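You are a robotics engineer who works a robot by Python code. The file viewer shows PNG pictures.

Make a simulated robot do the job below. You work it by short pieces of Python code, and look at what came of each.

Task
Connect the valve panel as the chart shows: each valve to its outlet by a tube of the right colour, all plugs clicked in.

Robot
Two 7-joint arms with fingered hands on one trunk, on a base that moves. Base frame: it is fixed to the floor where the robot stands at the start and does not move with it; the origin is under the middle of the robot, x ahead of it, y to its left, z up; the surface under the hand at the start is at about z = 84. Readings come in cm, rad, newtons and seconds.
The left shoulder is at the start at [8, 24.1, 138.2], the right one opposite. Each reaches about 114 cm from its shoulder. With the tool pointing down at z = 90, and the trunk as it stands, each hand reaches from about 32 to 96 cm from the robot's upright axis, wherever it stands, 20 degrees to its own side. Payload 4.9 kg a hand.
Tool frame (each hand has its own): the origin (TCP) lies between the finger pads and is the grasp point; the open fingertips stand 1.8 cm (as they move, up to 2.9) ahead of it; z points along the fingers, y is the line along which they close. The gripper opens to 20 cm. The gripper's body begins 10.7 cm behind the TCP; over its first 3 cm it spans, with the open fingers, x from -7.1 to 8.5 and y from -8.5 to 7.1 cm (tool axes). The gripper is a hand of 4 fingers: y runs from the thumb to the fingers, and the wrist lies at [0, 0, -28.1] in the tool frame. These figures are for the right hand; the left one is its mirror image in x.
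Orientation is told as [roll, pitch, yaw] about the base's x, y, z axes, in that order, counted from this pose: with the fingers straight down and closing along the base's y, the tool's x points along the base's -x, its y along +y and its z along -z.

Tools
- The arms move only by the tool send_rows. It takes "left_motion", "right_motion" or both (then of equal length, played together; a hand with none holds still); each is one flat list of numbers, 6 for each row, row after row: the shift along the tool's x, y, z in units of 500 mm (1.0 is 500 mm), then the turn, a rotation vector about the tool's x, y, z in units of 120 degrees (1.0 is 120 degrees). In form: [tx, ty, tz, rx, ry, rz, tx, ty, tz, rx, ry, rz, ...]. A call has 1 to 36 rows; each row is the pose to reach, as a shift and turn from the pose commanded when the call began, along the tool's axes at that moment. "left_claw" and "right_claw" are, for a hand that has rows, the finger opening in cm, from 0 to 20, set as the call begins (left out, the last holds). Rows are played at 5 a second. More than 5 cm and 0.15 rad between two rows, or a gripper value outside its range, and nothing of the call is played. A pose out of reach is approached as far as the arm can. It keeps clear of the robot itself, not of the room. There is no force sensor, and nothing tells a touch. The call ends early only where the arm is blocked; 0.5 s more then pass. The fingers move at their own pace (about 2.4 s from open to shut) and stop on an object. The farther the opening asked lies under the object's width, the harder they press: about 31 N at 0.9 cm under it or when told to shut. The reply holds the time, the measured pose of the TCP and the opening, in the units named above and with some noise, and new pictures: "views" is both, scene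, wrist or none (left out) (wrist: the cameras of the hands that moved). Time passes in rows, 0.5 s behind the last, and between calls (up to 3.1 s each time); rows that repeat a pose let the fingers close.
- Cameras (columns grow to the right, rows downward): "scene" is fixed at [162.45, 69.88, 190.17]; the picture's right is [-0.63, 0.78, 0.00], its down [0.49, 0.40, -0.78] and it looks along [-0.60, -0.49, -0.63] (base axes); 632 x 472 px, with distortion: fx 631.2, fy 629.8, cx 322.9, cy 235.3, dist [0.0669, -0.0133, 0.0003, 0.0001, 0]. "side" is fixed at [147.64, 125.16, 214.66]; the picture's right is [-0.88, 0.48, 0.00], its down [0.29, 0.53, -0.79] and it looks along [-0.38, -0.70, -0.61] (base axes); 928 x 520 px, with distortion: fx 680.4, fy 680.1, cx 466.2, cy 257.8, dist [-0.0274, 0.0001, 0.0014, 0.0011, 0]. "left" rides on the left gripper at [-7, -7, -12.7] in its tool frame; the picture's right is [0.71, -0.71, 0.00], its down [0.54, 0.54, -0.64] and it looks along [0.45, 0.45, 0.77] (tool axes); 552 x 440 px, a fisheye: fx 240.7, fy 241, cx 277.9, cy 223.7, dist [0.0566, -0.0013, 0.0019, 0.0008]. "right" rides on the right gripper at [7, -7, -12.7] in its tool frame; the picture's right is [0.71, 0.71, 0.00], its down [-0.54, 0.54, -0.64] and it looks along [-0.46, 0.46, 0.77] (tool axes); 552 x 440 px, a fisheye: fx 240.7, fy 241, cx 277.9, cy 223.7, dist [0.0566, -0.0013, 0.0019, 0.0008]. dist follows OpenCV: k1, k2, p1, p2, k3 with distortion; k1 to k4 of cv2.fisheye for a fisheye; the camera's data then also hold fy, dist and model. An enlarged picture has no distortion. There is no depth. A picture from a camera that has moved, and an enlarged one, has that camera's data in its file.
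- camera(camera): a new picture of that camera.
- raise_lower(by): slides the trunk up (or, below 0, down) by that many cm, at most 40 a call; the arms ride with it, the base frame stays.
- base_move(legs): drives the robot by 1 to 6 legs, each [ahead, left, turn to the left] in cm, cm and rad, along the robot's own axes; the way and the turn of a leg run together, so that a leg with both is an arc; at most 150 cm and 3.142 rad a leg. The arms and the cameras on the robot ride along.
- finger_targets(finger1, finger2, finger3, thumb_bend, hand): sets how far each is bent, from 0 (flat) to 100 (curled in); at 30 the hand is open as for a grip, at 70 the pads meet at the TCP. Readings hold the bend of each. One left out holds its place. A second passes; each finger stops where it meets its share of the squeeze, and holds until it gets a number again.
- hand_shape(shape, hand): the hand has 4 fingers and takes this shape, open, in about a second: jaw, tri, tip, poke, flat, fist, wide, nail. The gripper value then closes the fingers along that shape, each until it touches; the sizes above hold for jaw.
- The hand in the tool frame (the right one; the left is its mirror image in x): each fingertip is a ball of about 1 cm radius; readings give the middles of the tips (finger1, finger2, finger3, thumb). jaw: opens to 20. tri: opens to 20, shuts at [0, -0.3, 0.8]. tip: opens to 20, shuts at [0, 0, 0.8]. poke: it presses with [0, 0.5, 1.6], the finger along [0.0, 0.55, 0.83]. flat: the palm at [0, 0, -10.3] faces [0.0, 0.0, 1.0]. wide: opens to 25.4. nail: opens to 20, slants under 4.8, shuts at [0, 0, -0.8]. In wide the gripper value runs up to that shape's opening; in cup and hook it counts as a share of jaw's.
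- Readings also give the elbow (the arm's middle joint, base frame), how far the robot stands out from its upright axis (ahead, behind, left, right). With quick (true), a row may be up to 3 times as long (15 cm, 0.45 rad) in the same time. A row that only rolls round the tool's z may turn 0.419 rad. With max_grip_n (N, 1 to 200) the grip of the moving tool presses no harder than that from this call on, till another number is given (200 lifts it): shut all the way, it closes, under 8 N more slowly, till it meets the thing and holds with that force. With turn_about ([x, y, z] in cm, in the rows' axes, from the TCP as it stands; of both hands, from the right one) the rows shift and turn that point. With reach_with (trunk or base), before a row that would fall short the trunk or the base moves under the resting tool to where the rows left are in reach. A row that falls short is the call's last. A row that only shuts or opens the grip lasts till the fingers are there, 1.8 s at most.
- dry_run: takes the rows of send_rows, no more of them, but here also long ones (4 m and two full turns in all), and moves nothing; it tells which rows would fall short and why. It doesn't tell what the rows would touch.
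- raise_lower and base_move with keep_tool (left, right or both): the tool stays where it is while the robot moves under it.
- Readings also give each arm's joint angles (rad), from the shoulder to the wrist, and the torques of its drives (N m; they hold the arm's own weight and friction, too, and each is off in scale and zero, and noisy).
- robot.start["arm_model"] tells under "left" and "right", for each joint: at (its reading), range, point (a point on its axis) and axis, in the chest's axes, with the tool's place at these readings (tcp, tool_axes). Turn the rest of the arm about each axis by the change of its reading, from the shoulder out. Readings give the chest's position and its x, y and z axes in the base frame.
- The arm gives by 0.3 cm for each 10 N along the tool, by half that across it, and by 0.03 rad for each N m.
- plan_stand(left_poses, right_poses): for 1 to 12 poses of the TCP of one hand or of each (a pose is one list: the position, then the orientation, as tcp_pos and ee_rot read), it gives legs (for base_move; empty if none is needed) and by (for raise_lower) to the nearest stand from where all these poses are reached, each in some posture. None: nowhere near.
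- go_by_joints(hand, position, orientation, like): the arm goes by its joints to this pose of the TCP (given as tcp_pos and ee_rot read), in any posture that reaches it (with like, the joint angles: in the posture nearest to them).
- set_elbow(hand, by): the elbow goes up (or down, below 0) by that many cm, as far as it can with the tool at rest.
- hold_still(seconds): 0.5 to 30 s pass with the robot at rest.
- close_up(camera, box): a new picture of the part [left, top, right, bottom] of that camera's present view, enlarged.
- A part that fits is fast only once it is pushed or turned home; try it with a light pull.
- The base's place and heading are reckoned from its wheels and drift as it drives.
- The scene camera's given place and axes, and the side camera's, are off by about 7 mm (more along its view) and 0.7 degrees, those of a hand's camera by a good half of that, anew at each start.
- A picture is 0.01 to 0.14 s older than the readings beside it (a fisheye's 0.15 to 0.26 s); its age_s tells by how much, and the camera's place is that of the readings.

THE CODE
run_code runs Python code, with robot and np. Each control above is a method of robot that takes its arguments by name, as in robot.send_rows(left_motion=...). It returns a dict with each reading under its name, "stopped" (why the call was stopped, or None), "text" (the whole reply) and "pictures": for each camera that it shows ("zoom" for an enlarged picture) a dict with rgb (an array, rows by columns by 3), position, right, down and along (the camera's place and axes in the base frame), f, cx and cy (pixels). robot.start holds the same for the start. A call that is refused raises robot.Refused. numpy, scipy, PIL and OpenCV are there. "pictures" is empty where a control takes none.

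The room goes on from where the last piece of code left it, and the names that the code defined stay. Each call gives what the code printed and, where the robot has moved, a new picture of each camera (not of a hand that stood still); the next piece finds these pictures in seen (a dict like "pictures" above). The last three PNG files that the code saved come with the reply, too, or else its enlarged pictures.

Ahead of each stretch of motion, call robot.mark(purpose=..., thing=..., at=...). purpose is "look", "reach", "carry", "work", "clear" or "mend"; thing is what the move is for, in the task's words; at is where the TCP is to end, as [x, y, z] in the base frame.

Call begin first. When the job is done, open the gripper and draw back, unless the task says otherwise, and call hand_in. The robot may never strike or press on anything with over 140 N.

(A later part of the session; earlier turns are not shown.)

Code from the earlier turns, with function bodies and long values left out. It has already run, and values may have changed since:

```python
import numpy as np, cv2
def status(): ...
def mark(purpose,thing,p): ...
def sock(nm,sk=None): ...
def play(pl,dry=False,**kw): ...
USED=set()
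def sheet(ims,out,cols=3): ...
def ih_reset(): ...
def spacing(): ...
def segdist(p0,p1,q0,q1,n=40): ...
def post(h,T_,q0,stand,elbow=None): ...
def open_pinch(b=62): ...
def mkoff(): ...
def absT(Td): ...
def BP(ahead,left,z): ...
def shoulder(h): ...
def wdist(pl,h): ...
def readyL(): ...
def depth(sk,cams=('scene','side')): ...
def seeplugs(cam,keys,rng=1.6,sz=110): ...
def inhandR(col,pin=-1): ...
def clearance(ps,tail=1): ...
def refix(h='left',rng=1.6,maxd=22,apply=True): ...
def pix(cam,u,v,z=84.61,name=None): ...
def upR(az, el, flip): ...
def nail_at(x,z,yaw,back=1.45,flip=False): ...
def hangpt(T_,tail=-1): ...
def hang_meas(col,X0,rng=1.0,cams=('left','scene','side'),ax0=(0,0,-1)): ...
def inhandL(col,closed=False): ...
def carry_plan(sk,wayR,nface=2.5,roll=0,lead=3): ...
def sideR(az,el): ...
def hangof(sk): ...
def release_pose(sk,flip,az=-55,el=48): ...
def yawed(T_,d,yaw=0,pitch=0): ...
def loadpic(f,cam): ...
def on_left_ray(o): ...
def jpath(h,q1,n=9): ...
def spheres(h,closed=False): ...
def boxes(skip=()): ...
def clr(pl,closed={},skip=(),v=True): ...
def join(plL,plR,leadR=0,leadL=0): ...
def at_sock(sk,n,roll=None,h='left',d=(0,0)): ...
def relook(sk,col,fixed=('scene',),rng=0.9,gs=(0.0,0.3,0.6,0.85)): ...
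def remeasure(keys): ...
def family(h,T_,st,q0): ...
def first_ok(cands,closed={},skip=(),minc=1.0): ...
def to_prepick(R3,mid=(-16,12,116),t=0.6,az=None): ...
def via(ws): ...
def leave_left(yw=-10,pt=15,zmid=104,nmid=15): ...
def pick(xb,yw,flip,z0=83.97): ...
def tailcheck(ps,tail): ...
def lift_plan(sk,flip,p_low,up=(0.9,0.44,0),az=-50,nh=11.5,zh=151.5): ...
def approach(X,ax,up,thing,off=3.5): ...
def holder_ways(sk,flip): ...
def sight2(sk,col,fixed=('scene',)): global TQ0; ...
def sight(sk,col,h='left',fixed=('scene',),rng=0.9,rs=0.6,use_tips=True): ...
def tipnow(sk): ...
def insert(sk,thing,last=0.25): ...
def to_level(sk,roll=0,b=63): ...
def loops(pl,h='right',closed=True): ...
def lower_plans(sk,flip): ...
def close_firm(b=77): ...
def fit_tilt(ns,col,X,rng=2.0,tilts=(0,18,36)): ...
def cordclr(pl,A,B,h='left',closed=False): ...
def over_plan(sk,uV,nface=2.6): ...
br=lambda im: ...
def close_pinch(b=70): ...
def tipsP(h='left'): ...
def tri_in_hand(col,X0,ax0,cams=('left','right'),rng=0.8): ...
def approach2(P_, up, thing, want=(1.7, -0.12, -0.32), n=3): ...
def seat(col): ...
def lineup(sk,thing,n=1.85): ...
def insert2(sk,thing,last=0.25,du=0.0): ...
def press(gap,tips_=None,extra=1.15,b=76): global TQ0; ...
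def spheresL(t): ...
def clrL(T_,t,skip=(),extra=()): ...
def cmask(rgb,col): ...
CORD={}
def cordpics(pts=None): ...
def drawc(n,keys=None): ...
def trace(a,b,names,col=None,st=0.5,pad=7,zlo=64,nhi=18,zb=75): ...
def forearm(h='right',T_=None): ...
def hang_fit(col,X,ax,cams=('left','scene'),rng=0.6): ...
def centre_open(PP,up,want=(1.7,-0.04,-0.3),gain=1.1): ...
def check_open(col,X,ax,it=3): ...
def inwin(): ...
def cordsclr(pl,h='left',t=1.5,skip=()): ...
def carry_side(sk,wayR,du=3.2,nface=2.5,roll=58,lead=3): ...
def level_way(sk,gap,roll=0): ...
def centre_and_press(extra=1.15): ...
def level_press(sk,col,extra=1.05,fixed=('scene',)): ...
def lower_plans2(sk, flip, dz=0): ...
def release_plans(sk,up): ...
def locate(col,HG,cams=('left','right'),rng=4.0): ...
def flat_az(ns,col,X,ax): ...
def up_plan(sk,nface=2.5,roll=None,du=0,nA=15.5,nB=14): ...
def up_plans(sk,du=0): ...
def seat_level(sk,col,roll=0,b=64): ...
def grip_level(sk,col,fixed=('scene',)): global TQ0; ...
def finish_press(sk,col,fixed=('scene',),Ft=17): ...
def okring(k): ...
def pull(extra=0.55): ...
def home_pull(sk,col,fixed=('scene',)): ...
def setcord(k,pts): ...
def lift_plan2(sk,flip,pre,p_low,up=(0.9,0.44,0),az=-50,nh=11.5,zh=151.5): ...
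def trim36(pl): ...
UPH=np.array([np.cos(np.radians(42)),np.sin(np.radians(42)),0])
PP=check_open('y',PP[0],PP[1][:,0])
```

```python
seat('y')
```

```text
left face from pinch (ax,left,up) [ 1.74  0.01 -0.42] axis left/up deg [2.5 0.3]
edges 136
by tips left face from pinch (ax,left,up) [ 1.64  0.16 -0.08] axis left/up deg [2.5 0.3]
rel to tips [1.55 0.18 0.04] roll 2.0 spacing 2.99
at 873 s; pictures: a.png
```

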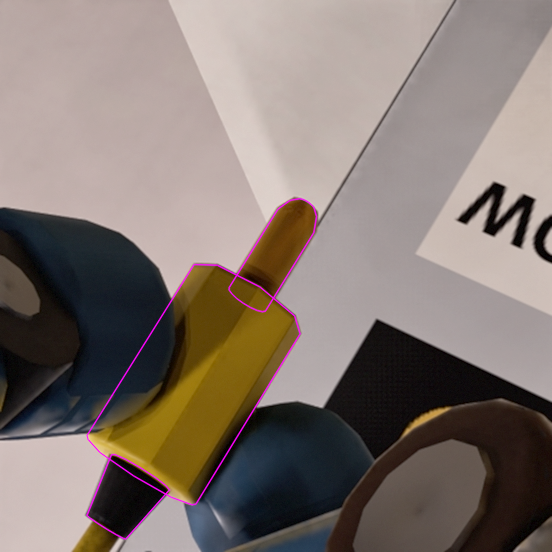

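```python
ih_reset(); ROLL=0; AXS=np.array([0,-1.,0])
pl=first_ok((carry_plan('V9',w,nface=2.5,roll=ROLL) for w in holder_ways('V9',True)),{'right':True})
if pl: print(len(pl['left']),wdist(pl,'right'),wdist(pl,'left')); cordsclr(pl); cordsclr(pl,'right'); print([round(np.linalg.norm(a[0]-b[0]),1) for a,b in zip(pl['left'],pl['right'])])
```

```text
rows 24 every row is in reach
left panel 3.4 (row 23, at [4.  0.  0.9]); blocks 4.8 (row 23, at [ 0.  -4.5 -5. ]); V7 5.2 (row 23, at [-6.   0.  -1.2])
right table 22.3 (row 13, at [-12.6   0.   -1. ]); panel 23.5 (row 13, at [12.6  0.  -1. ]); blocks 23.8 (row 13, at [12.6  0.  -1. ])
hands 13.0 (row 19)
candidate 0
24 [38. 38. 39. 40. 42. 42. 42. 42. 43. 43. 43. 43. 43. 43. 43. 43. 43. 43. 43. 43. 43. 43. 43. 43.] [40. 40. 40. 40. 40. 41. 41. 42. 42. 42. 43. 43. 43. 44. 44. 44. 44. 44. 44. 45. 45. 45. 47. 48.]
left to cords: []
right to cords: []
[np.float64(48.6), np.float64(46.6), np.float64(44.7), np.float64(42.8), np.float64(40.6), np.float64(38.1), np.float64(35.7), np.float64(33.3), np.float64(31.2), np.float64(29.2), np.float64(27.5), np.float64(26.1), np.float64(25.0), np.float64(24.8), np.float64(24.9), np.float64(25.0), np.float64(25.1), np.float64(25.2), np.float64(25.3), np.float64(25.5), np.float64(25.6), np.float64(25.9), np.float64(26.7), np.float64(27.2)]
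at 877 s; pictures: scene, side
```

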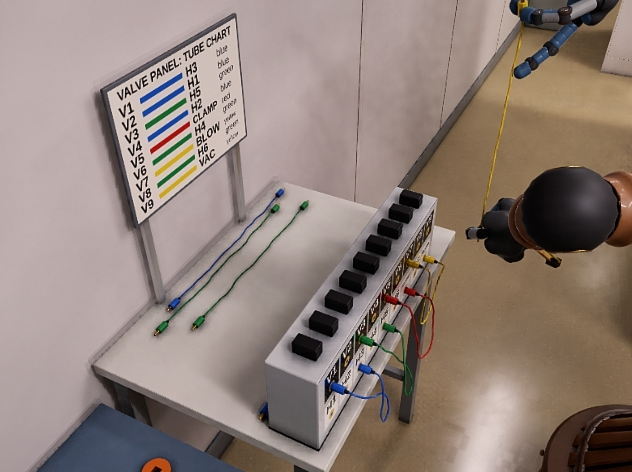

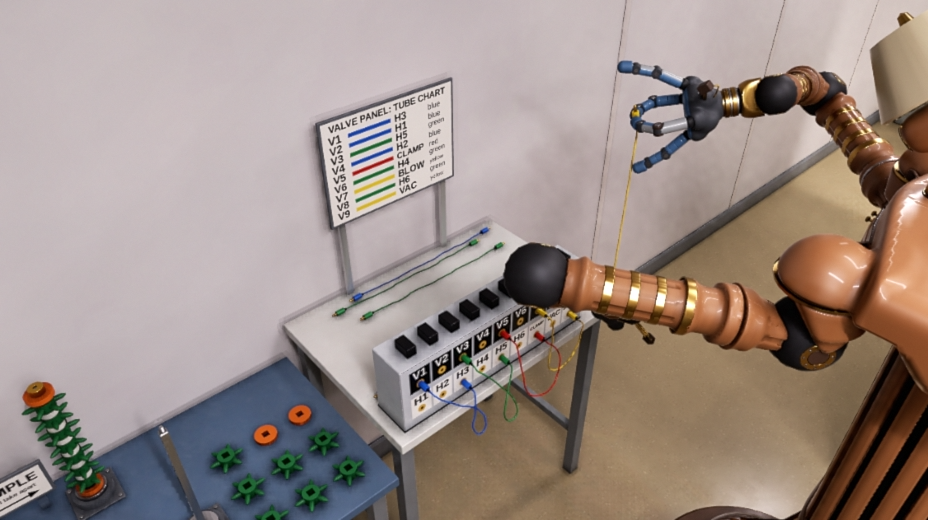

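```python
mark('carry','yellow tube',pl['left'][-1][0]); play(pl); status(); print(spacing())
```

```text
t 884.5 base [-30.75  70.82] -89.1 chest z 138.28
left tcp [-25.42   5.02  98.59] err [ 0.15 -0.05  0.16] [-0.19 -0.29 -0.09] elbow [  2.07  21.41 151.58] q [ 0.26  1.94 -2.36  2.17  0.67 -1.06 -0.83] bend [67.0, 100.0, 67.0, 92.0]
right tcp [-48.63  16.08 107.89] err [-0.05  0.08 -0.11] [0.03 0.06 0.07] elbow [-92.17  60.93 113.13] q [ 1.65  1.   -1.74  2.31  1.56 -0.92  0.97] bend [26.0, 74.0, 26.0, 63.0]
2.9121469743129387
at 885 s; pictures: scene, right, left, side
```

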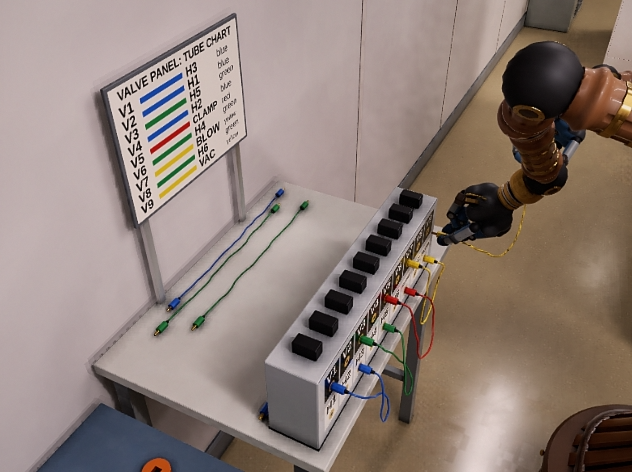

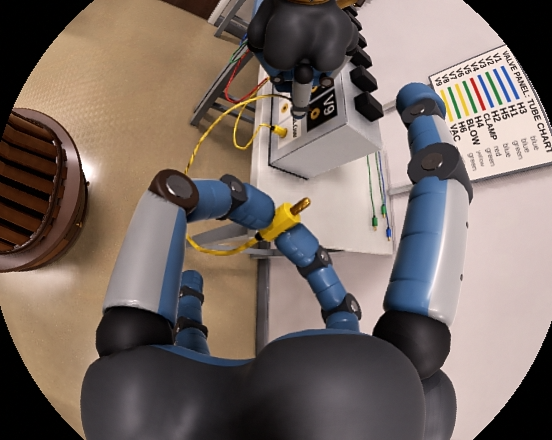

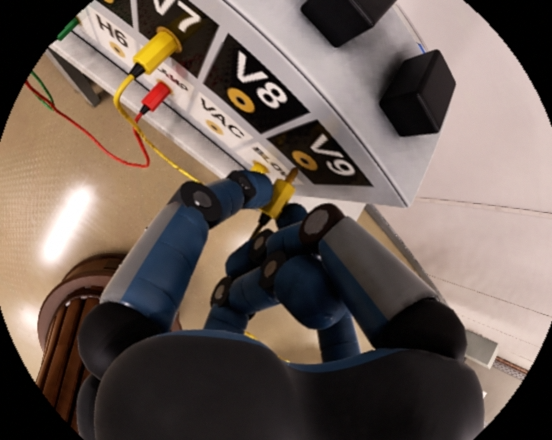

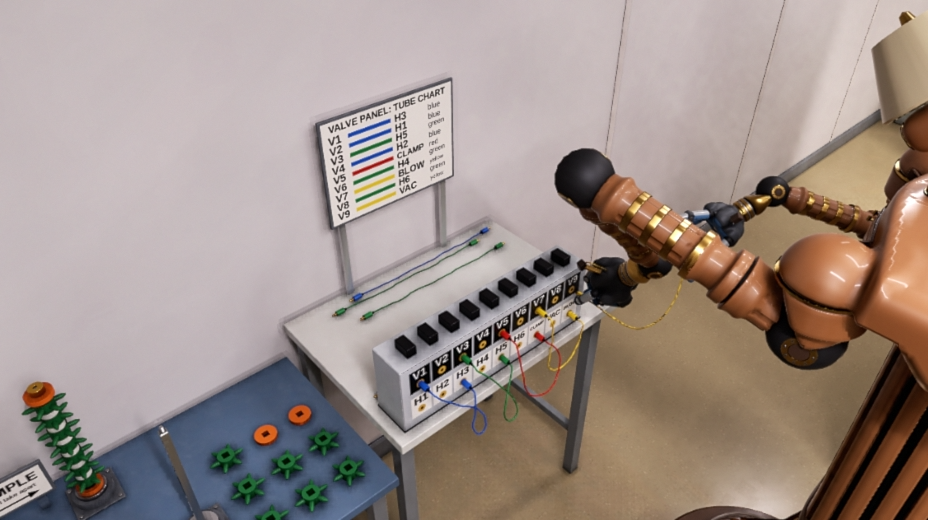

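```python
sight2('V9','y',('scene','right'))
```

```text
left [('V9', 60), ('V8', 60), ('V9', 60), ('H8', 60)] shift [-0.07 -0.1   0.3 ] rot [ 0.06  0.11 -0.53] res 0.9
scene [('V8', 55), ('V9', 56)] shift [ 0.   -0.02  0.  ] rot [ 0. -0. -0.] res 0.2
right [('V9', 60), ('H8', 60), ('V9', 60), ('H8', 54)] shift [-0.2   0.26  0.29] rot [ 0.03 -0.05 -0.02] res 0.4
left face from pinch (ax,left,up) [ 1.73  0.15 -0.21] axis left/up deg [1.5 0.4]
edges [np.int64(139), np.int64(66), np.int64(24)]
tip - socket (u,n,z) [0.25 1.02 0.19] face [0.2  2.46 0.17] axis err deg (u,z) [1.9 0.6]
tips [-1.47 -0.02  1.01  1.44 -0.04  1.12] left by tips 0.02
off [-0.12 -0.26  0.04]
at 885 s; pictures: a.png
```

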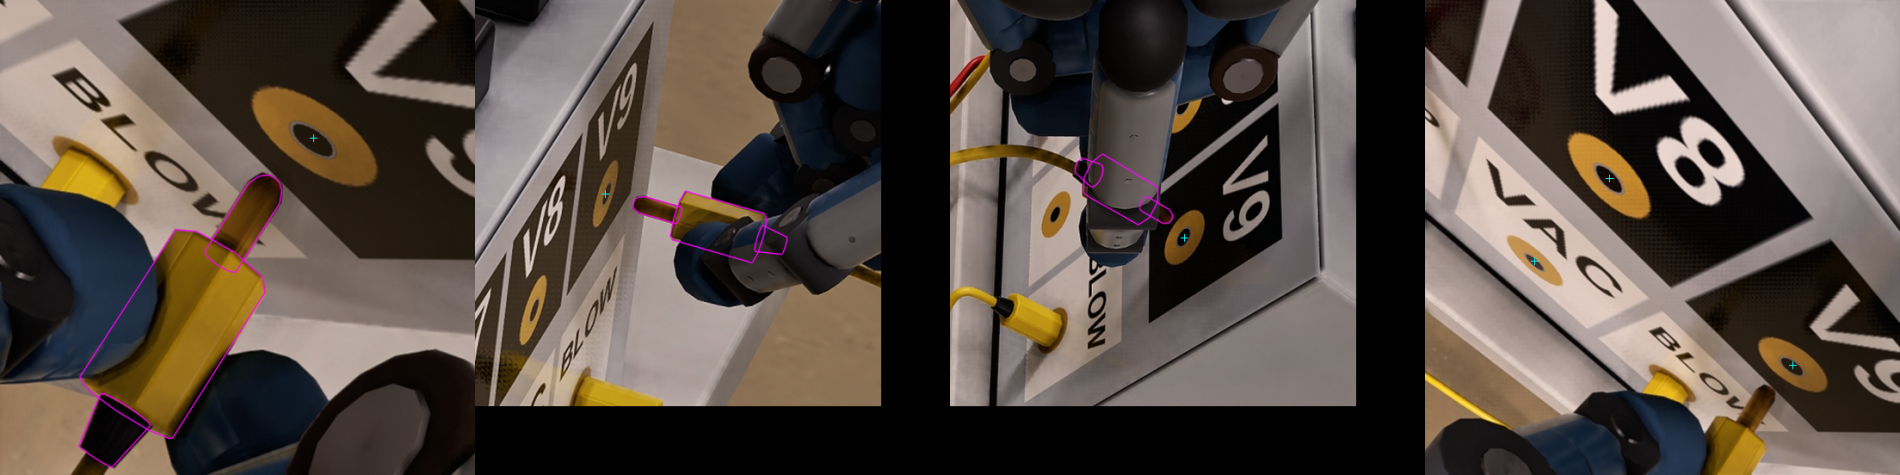

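```python
sight2('V9','y',('scene',)); lineup('V9','yellow tube')
```

```text
left [('V9', 60), ('V8', 60), ('V9', 60), ('H8', 56)] shift [-0.07 -0.1   0.31] rot [ 0.05  0.12 -0.53] res 0.8
scene [('V8', 58), ('V9', 57)] shift [ 0.   -0.02  0.  ] rot [ 0. -0. -0.] res 0.2
left face from pinch (ax,left,up) [ 1.73  0.15 -0.21] axis left/up deg [1.5 0.3]
edges [np.int64(140), np.int64(67)]
tip - socket (u,n,z) [0.25 1.02 0.19] face [0.21 2.46 0.18] axis err deg (u,z) [1.9 0.5]
tips [-1.47 -0.02  1.01  1.44 -0.04  1.12] left by tips 0.02
off [-0.12 -0.26  0.04]
tip now [-0.    0.52 -0.07]
at 886 s; pictures: scene, left, side, a.png
```

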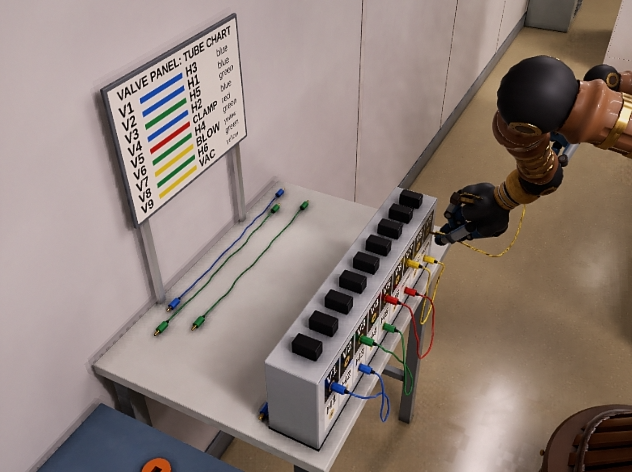

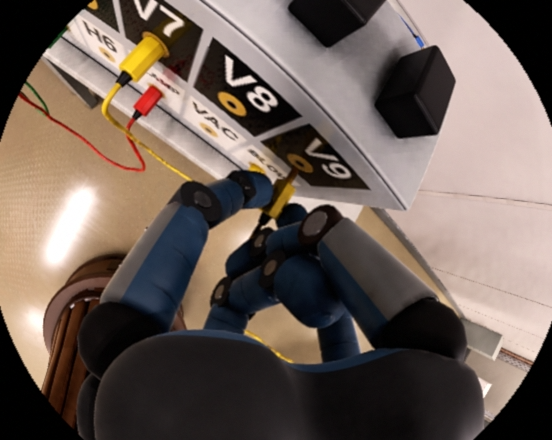

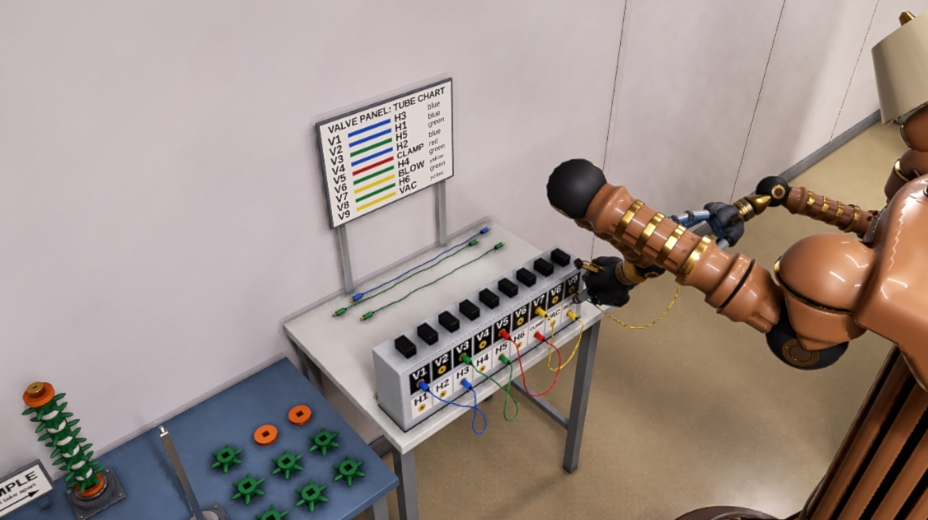

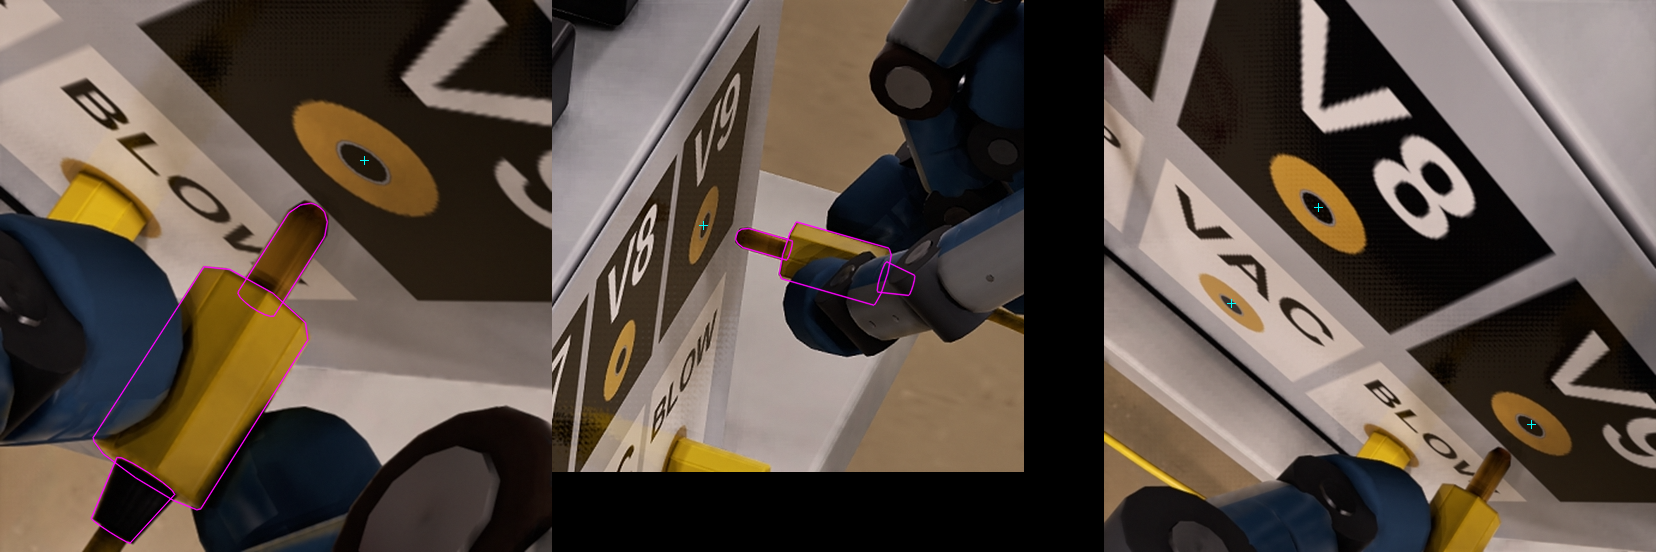

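```python
sight2('V9','y',('scene',))
```

```text
left [('V9', 60), ('V8', 60), ('V9', 59), ('H8', 57)] shift [-0.17 -0.15  0.15] rot [ 0.15  0.1  -0.47] res 1.2
scene [('V8', 56), ('V9', 37)] shift [ 0.   -0.01 -0.  ] rot [ 0. -0.  0.] res 0.1
left face from pinch (ax,left,up) [ 1.75  0.13 -0.25] axis left/up deg [1.6 0.7]
edges [np.int64(135), np.int64(65)]
tip - socket (u,n,z) [-0.03  0.47 -0.08] face [-0.03  1.91 -0.08] axis err deg (u,z) [0.1 0.2]
tips [-1.47 -0.02  1.01  1.44 -0.04  1.12] left by tips 0.02
off [-0.14 -0.29  0.07]
at 886 s; pictures: a.png
```

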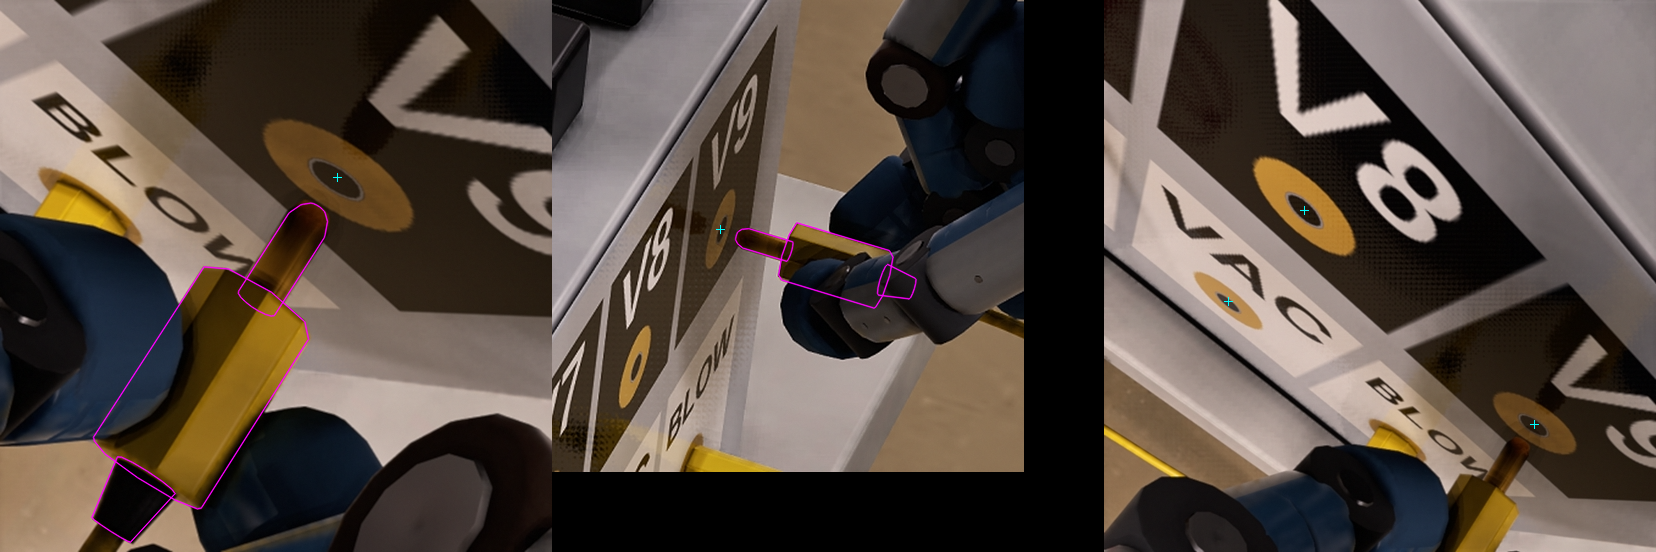

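```python
print(insert2('V9','yellow tube'))
```

```text
start err [ 0.1  -0.    0.09] F on plug [-1. -1. -2.] tips [-1.56  0.05  1.06  1.44 -0.04  1.12]
tip [-0.06 -0.45  0.04] fingers moved [-0.09  0.07  0.05  0.    0.    0.  ]
in err [0.18 0.22 0.1 ] F on plug [-0. -3.  2.] tips [-1.48  0.25  1.06  1.56  0.25  1.05]
tip [ 0.03 -1.03  0.25]
True
at 888 s; pictures: scene, left, side
```

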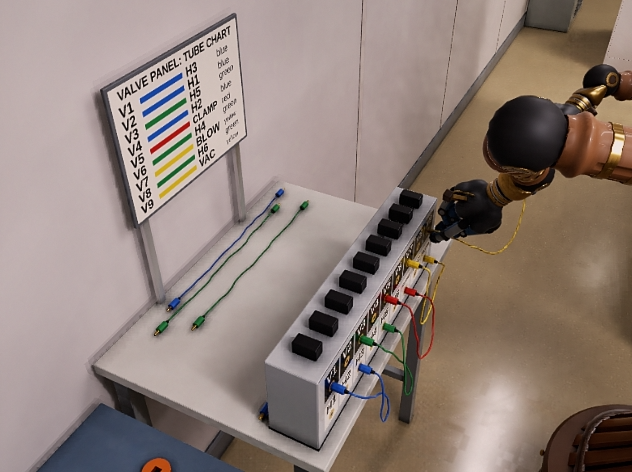

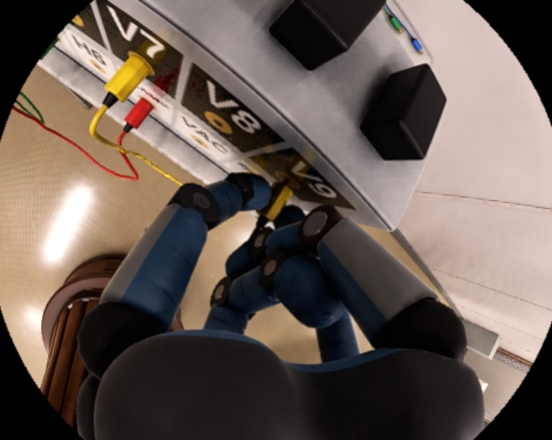

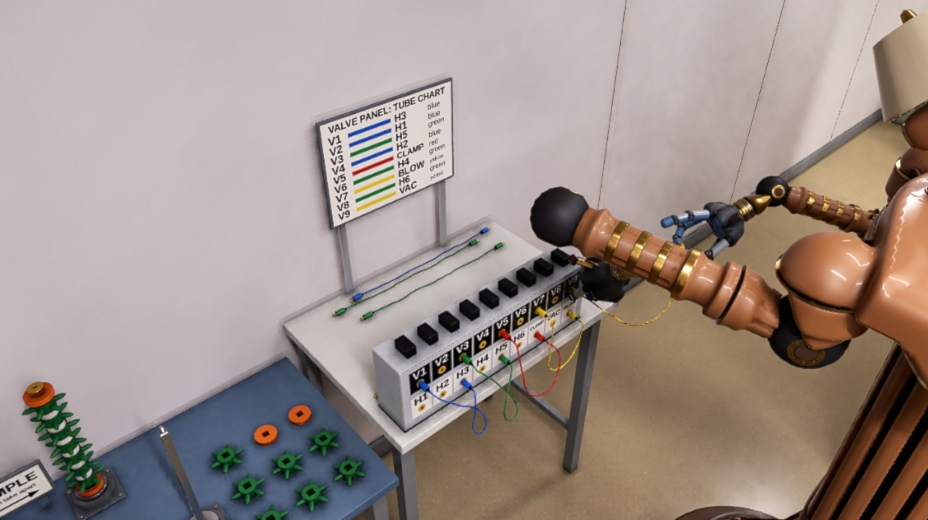

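```python
seat_level('V9','y',roll=0,b=64)
```

```text
gap 0.66 axis(u,z) [0.5 3.1] 151 grip point [-0.04  2.46 -0.08] tips [ 1.46  2.3   0.29 -1.58  2.41  0.32]
panel 1.2 [-2.4, 0.0, 0.9] | blocks 3.1 [0.0, -4.5, -5.0] | V7 6.6 [-4.4, 0.0, -1.2]
panel 1.9 [-2.4, 0.0, 0.9] | blocks 6.1 [-2.4, 0.0, 0.9] | V7 6.5 [-5.8, 0.0, -4.5]
panel 2.0 [-2.4, 0.0, 0.9] | H9 4.6 [0.0, 5.5, -5.0] | blocks 6.2 [-2.4, 0.0, 0.9]
panel 2.0 [-2.4, 0.0, 0.9] | H9 4.3 [0.0, 5.5, -5.0] | blocks 6.2 [-2.4, 0.0, 0.9]
left to cords: []
48.0
rows 8 every row is in reach
left panel 1.3 (row 0, at [-1.5  0.   0.9]); blocks 3.1 (row 0, at [ 0.  -4.5 -5. ]); H9 4.7 (row 7, at [ 0.   5.5 -5. ])
candidate 0
bend [64.0, 100.0, 64.0, 93.0] spacing 4.70
t 891.7 base [-30.75  70.82] -89.1 chest z 138.26
left tcp [-25.25   4.1   97.4 ] err [0.19 0.1  0.07] [-0.09  0.03  0.04] elbow [  7.07  23.14 123.58] q [ 0.38  1.31 -2.42  2.01 -0.46 -1.85 -0.95] bend [64.0, 100.0, 64.0, 92.0]
right tcp [-48.69  16.06 108.06] err [-0.12  0.06  0.06] [ 0.03 -0.    0.29] elbow [-92.18  61.02 113.33] q [ 1.65  1.   -1.74  2.31  1.56 -0.92  0.97] bend [26.0, 74.0, 26.0, 63.0]
at 892 s; pictures: scene, left, side, b.png
```

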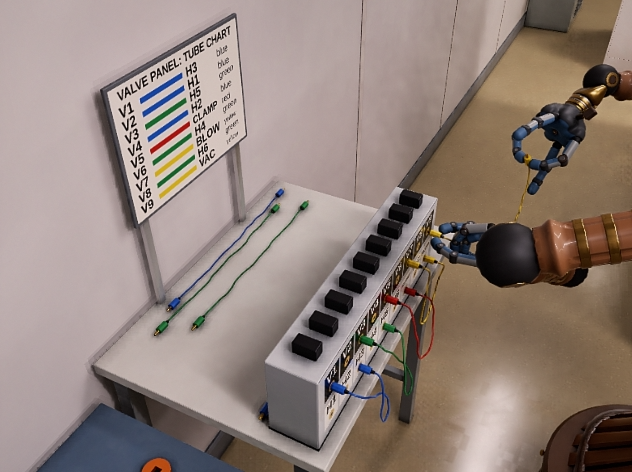

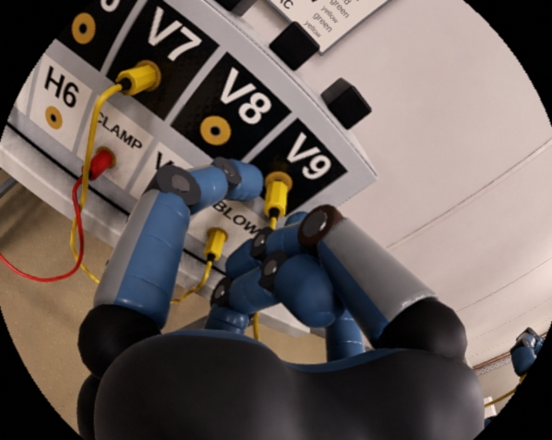

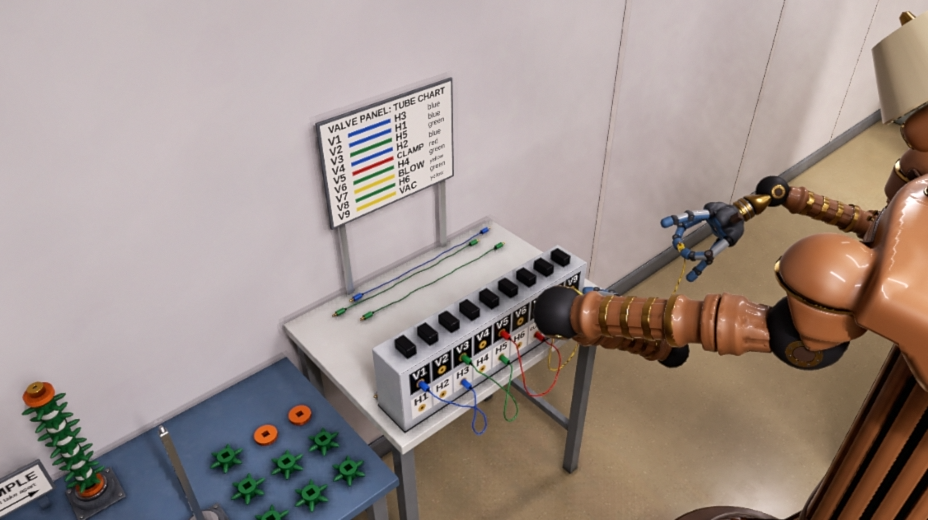

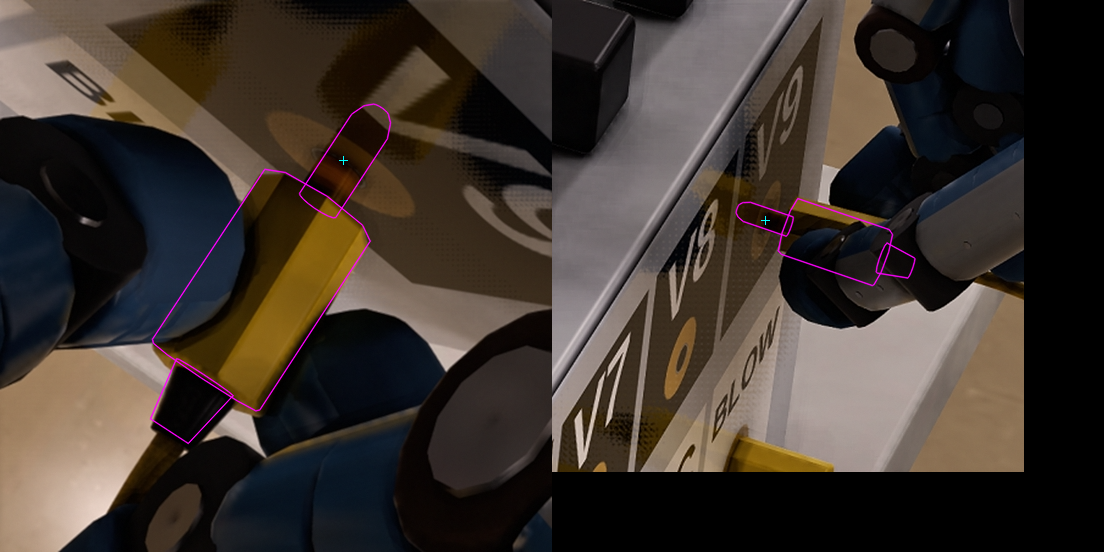

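```python
grip_level('V9','y')
```

```text
left [('V8', 60)] shift [-0.06 -0.1   0.21] rot [0.   0.01 0.  ] res 0.0
gap 0.71 axis(u,z) [-0.4  4.9] 156 grip point [ 0.    2.5  -0.21] tips [ 2.54  3.12 -0.06 -2.16  3.12 -0.02]
bend [70.0, 100.0, 69.0, 93.0] spacing 3.00
start err [0.16 0.32 0.03] F on plug [-3. -7.  0.] tips [-1.34 -0.04  0.44  1.56 -0.02  0.61]
e0 [ 0.15 -0.    0.08]
at 905 s; pictures: scene, left, side, b.png
```

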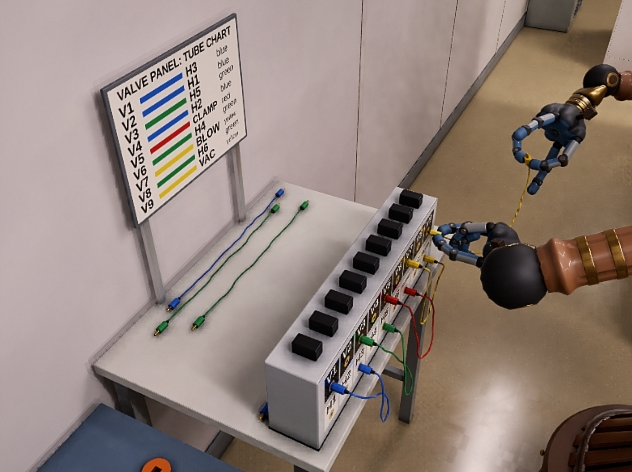

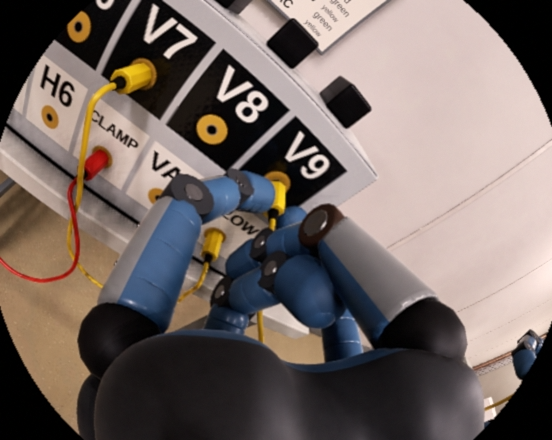

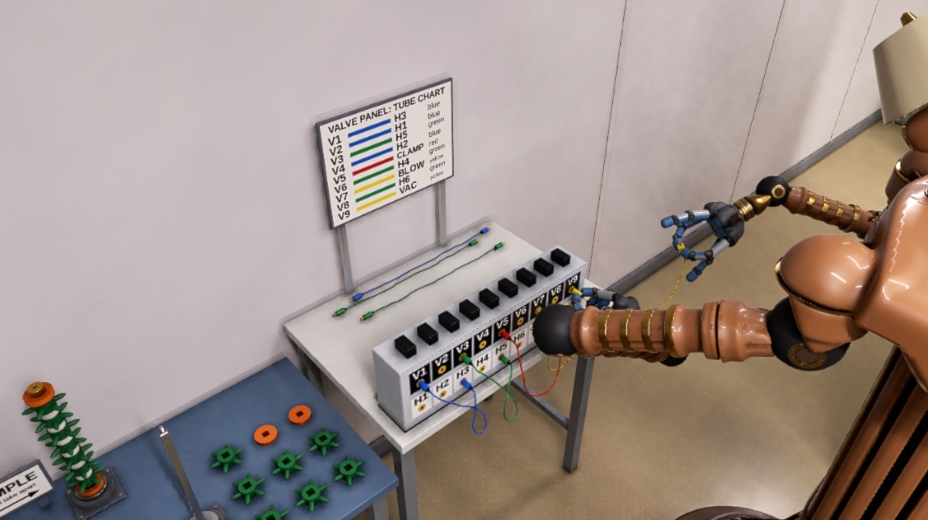

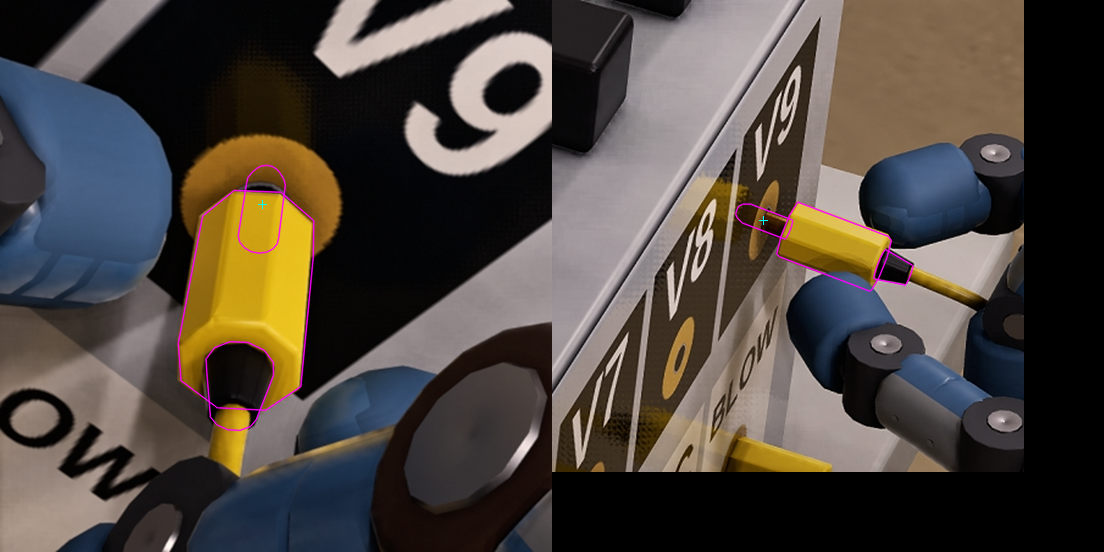

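```python
finish_press('V9','y')
```

```text
gap 0.67 axis(u,z) [3.3 6.1] 117 grip point [-0.16  2.46 -0.25] tips [ 1.26  3.3   0.07 -1.64  3.16  0.05]
push [ 0.19 -1.2   0.31] from F 7
push err [ 0.    0.69 -0.1 ] F on plug [ -2. -15.  -0.] tips [-1.4  -0.01  0.57  1.51  0.01  0.47]
spacing 2.91
at 907 s; pictures: scene, left, side, b.png
```

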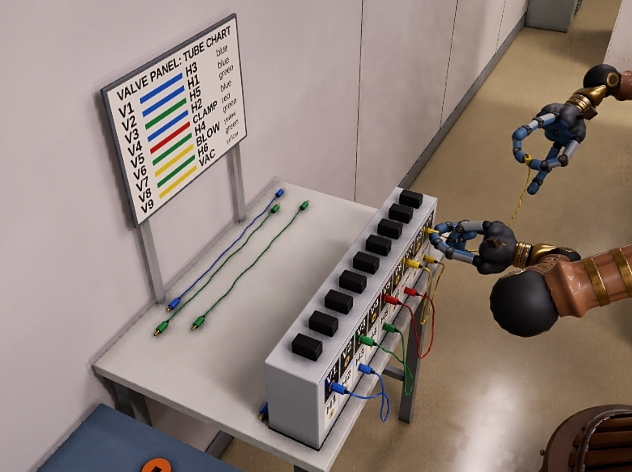

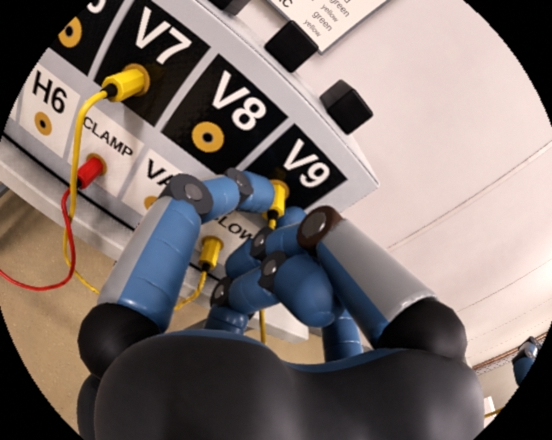

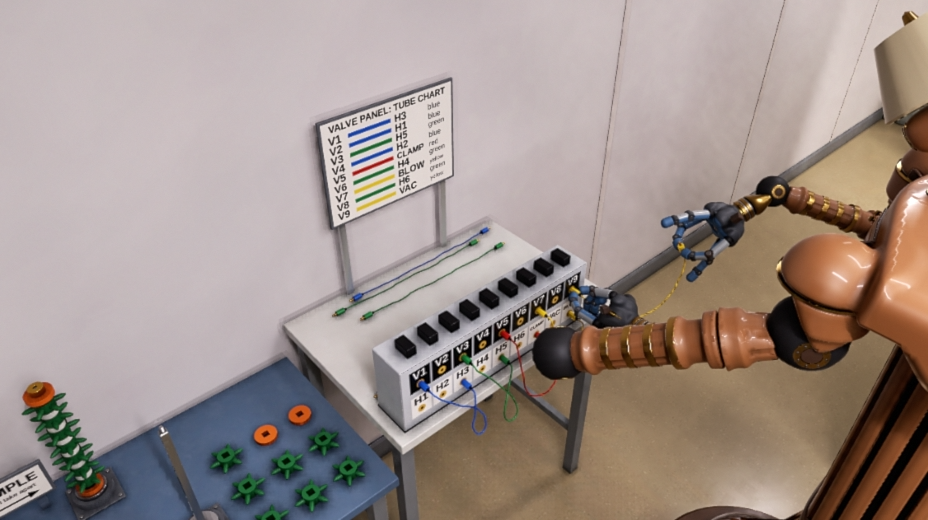

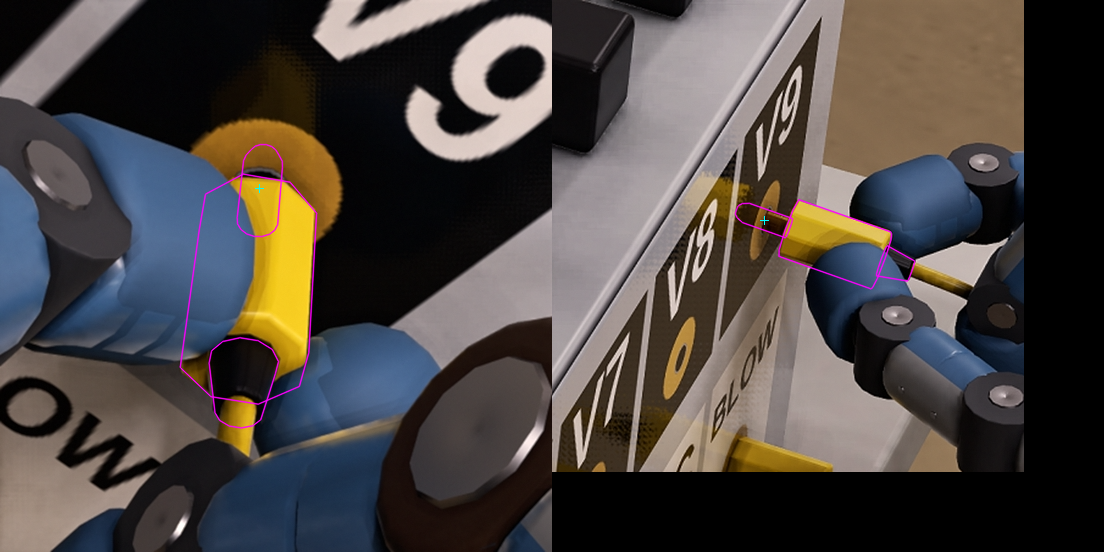

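```python
home_pull('V9','y')
```

```text
gap 0.05 axis(u,z) [1.1 2.5] 103 grip point [-0.04  1.84 -0.05] tips [ 1.41  2.28  0.26 -1.5   2.42  0.25]
 err [ 0.    0.69 -0.1 ] F on plug [ -2. -15.  -0.] tips [-1.4  -0.01  0.57  1.51  0.01  0.47]
pull 1.27 err [ 0.14 -0.17  0.09] F on plug [-0.  8.  2.] tips [-1.37 -0.05  0.64  1.55  0.14  0.62]
spacing 2.93
at 908 s; pictures: scene, left, side, b.png
```

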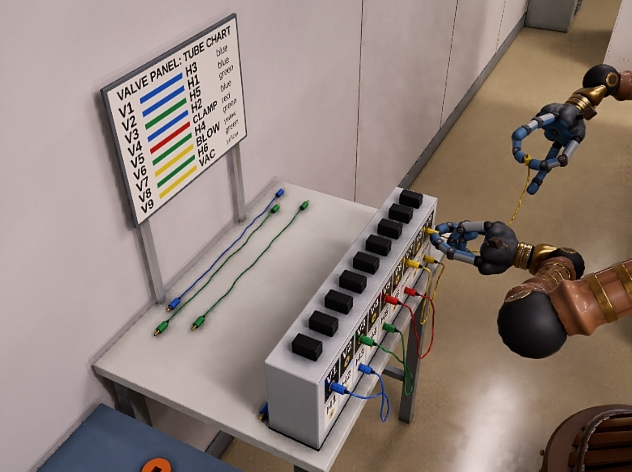

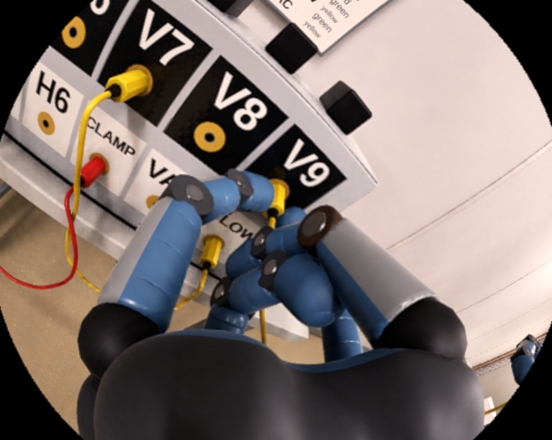

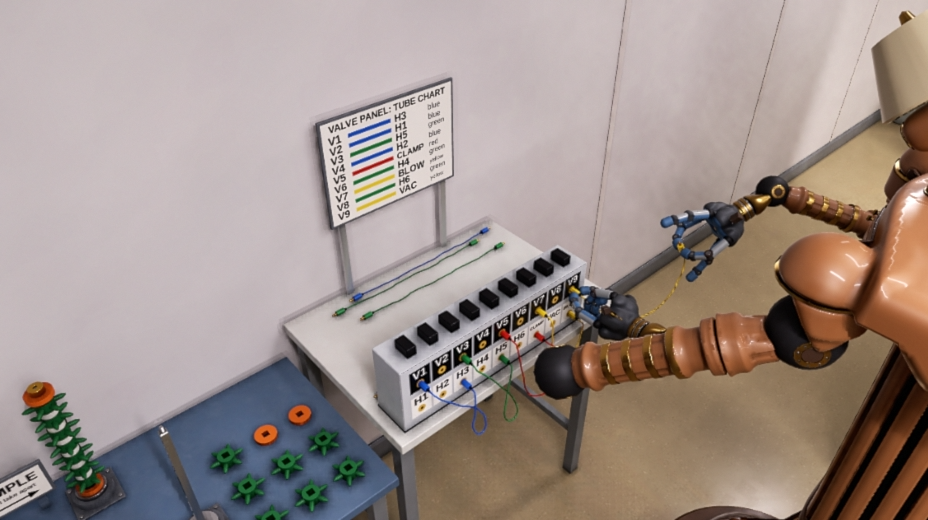

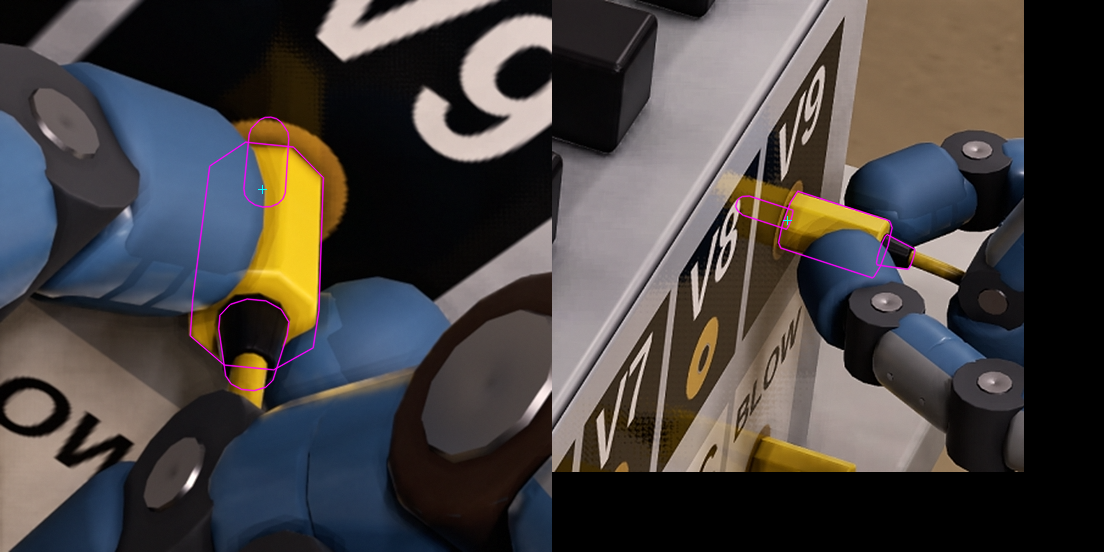

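```python
ims=depth('V9',('scene',)); USED.add('V9'); status()
for k,Q in CORD.items(): print(k,np.round(Q[::max(1,len(Q)//10)],1).tolist())
```

```text
V9 ['scene gap 0.12 ax [-0.8 -0.3] n32']
t 908.1 base [-30.75  70.78] -89.1 chest z 138.26
left tcp [-25.3    3.25  97.76] err [ 0.14 -0.17  0.09] [ 0.03  0.03 -0.02] elbow [ 12.91  29.52 115.87] q [ 0.6   1.11 -2.27  2.   -0.67 -1.67 -1.22] bend [70.0, 100.0, 69.0, 93.0]
right tcp [-48.75  15.99 108.05] err [-0.17 -0.01  0.05] [0.   0.07 0.08] elbow [-92.18  60.86 113.4 ] q [ 1.65  1.   -1.74  2.31  1.56 -0.92  0.97] bend [26.0, 74.0, 26.0, 63.0]
V7 [[-12.8, 4.0, 97.2], [-13.1, 5.2, 93.5], [-13.1, 5.2, 89.5], [-13.0, 5.3, 85.5], [-13.2, 5.6, 81.4], [-14.6, 5.5, 77.9], [-17.9, 5.0, 75.4], [-21.1, 5.2, 77.1], [-23.1, 5.2, 80.6], [-25.1, 4.7, 84.0], [-25.6, 4.7, 87.8]]
V3 [[13.0, 4.0, 97.5], [10.8, 5.6, 94.5], [8.0, 6.1, 90.5], [5.4, 6.4, 86.5], [5.0, 7.3, 82.5], [5.5, 7.7, 78.5], [3.5, 8.6, 75.5], [1.5, 8.0, 77.0], [2.3, 6.8, 81.0], [3.3, 6.2, 85.0], [0.6, 4.3, 88.7]]
V1 [[25.5, 4.0, 97.2], [22.4, 6.1, 94.0], [19.8, 5.2, 90.5], [16.3, 6.2, 88.0], [13.6, 5.7, 84.5], [11.4, 6.1, 81.0], [11.3, 6.7, 77.5], [13.3, 6.7, 76.1], [14.8, 6.2, 79.5], [14.3, 6.2, 83.0], [13.7, 5.6, 86.5]]
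V5 [[0.0, 4.0, 97.2], [-0.3, 6.2, 93.5], [-0.4, 7.2, 89.5], [-0.9, 7.7, 85.5], [-2.0, 8.2, 81.5], [-5.3, 8.2, 77.6], [-9.3, 8.6, 76.2], [-12.8, 8.0, 77.5], [-15.8, 6.7, 81.0], [-15.3, 6.2, 85.0], [-13.3, 4.3, 88.5]]
at 908 s; pictures: 1322_zoom.png
```

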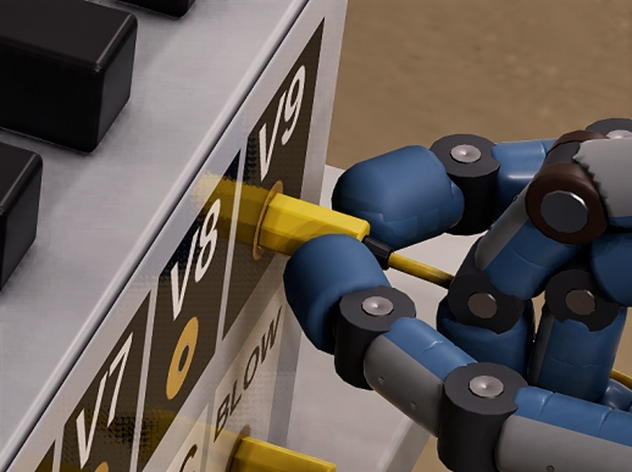

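```python
print({k:v for k,v in boxes(()).items() if k[0] not in 'VH'})
pl=first_ok(lower_plans2('V9',True,0),{'right':True},skip=('V9',),minc=-0.3)
if pl: print(len(pl['left']),wdist(pl,'right'),wdist(pl,'left')); cordsclr(pl,t=2.75); cordsclr(pl,'right'); print([round(np.linalg.norm(b[0]-sock('V9')-[0,4,0]),1) for b in pl['right']])
```

```text
{'panel': ([-30.6, -10.9, 83.8], [30.6, 0, 103.7]), 'blocks': ([-28, -9.5, 103], [28, -1.5, 107.5]), 'table': ([-45, -52.6, 80], [34.5, 3, 83.85]), 'legL': ([28.8, -4.5, 0], [32.6, 0.2, 82]), 'legR': ([-42.5, -4.5, 0], [-38, 0.2, 82]), 'blue': ([35.3, -55, 67], [150, 2.2, 72.3]), 'gears': ([40, -50, 72], [90, -3, 77]), 'chart': ([-25.5, -52, 110.5], [18.5, -49.3, 141.5]), 'post1': ([12.7, -52.5, 83], [15.1, -50, 111]), 'post2': ([-24, -52.7, 83], [-21.6, -50.2, 111]), 'wall': ([-200, -70, 0], [200, -54.5, 250])}
rows 29 every row is in reach
left panel 3.4 (row 0, at [-4.   0.   0.9]); V7 5.2 (row 0, at [-6.   0.  -1.2]); H9 6.7 (row 0, at [ 0.   5.5 -5. ])
right legR 4.4 (row 27, at [-12.6   0.   -1. ]); table 13.6 (row 28, at [  0.   4. -13.]); panel 18.4 (row 28, at [  0.   4. -13.])
hands 8.1 (row 6)
candidate 0
29 [43. 43. 43. 43. 43. 43. 44. 44. 44. 44. 44. 44. 45. 45. 45. 46. 47. 48. 50. 52. 54. 57. 60. 63. 67. 70. 73. 76. 77.] [51. 46. 41. 39. 38. 37. 37. 37. 37. 38. 39. 40. 41. 42. 43. 44. 45. 46. 47. 48. 51. 53. 56. 59. 62. 65. 67. 68. 68.]
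left to cords: []
right to cords: []
[np.float64(27.5), np.float64(26.8), np.float64(26.1), np.float64(25.7), np.float64(25.6), np.float64(25.7), np.float64(25.8), np.float64(25.9), np.float64(26.1), np.float64(26.2), np.float64(26.4), np.float64(26.6), np.float64(26.8), np.float64(27.1), np.float64(27.4), np.float64(27.9), np.float64(28.5), np.float64(29.3), np.float64(30.6), np.float64(32.3), np.float64(34.3), np.float64(36.4), np.float64(38.6), np.float64(40.6), np.float64(41.9), np.float64(42.4), np.float64(42.8), np.float64(43.1), np.float64(43.2)]
at 908 s; pictures: scene, side
```

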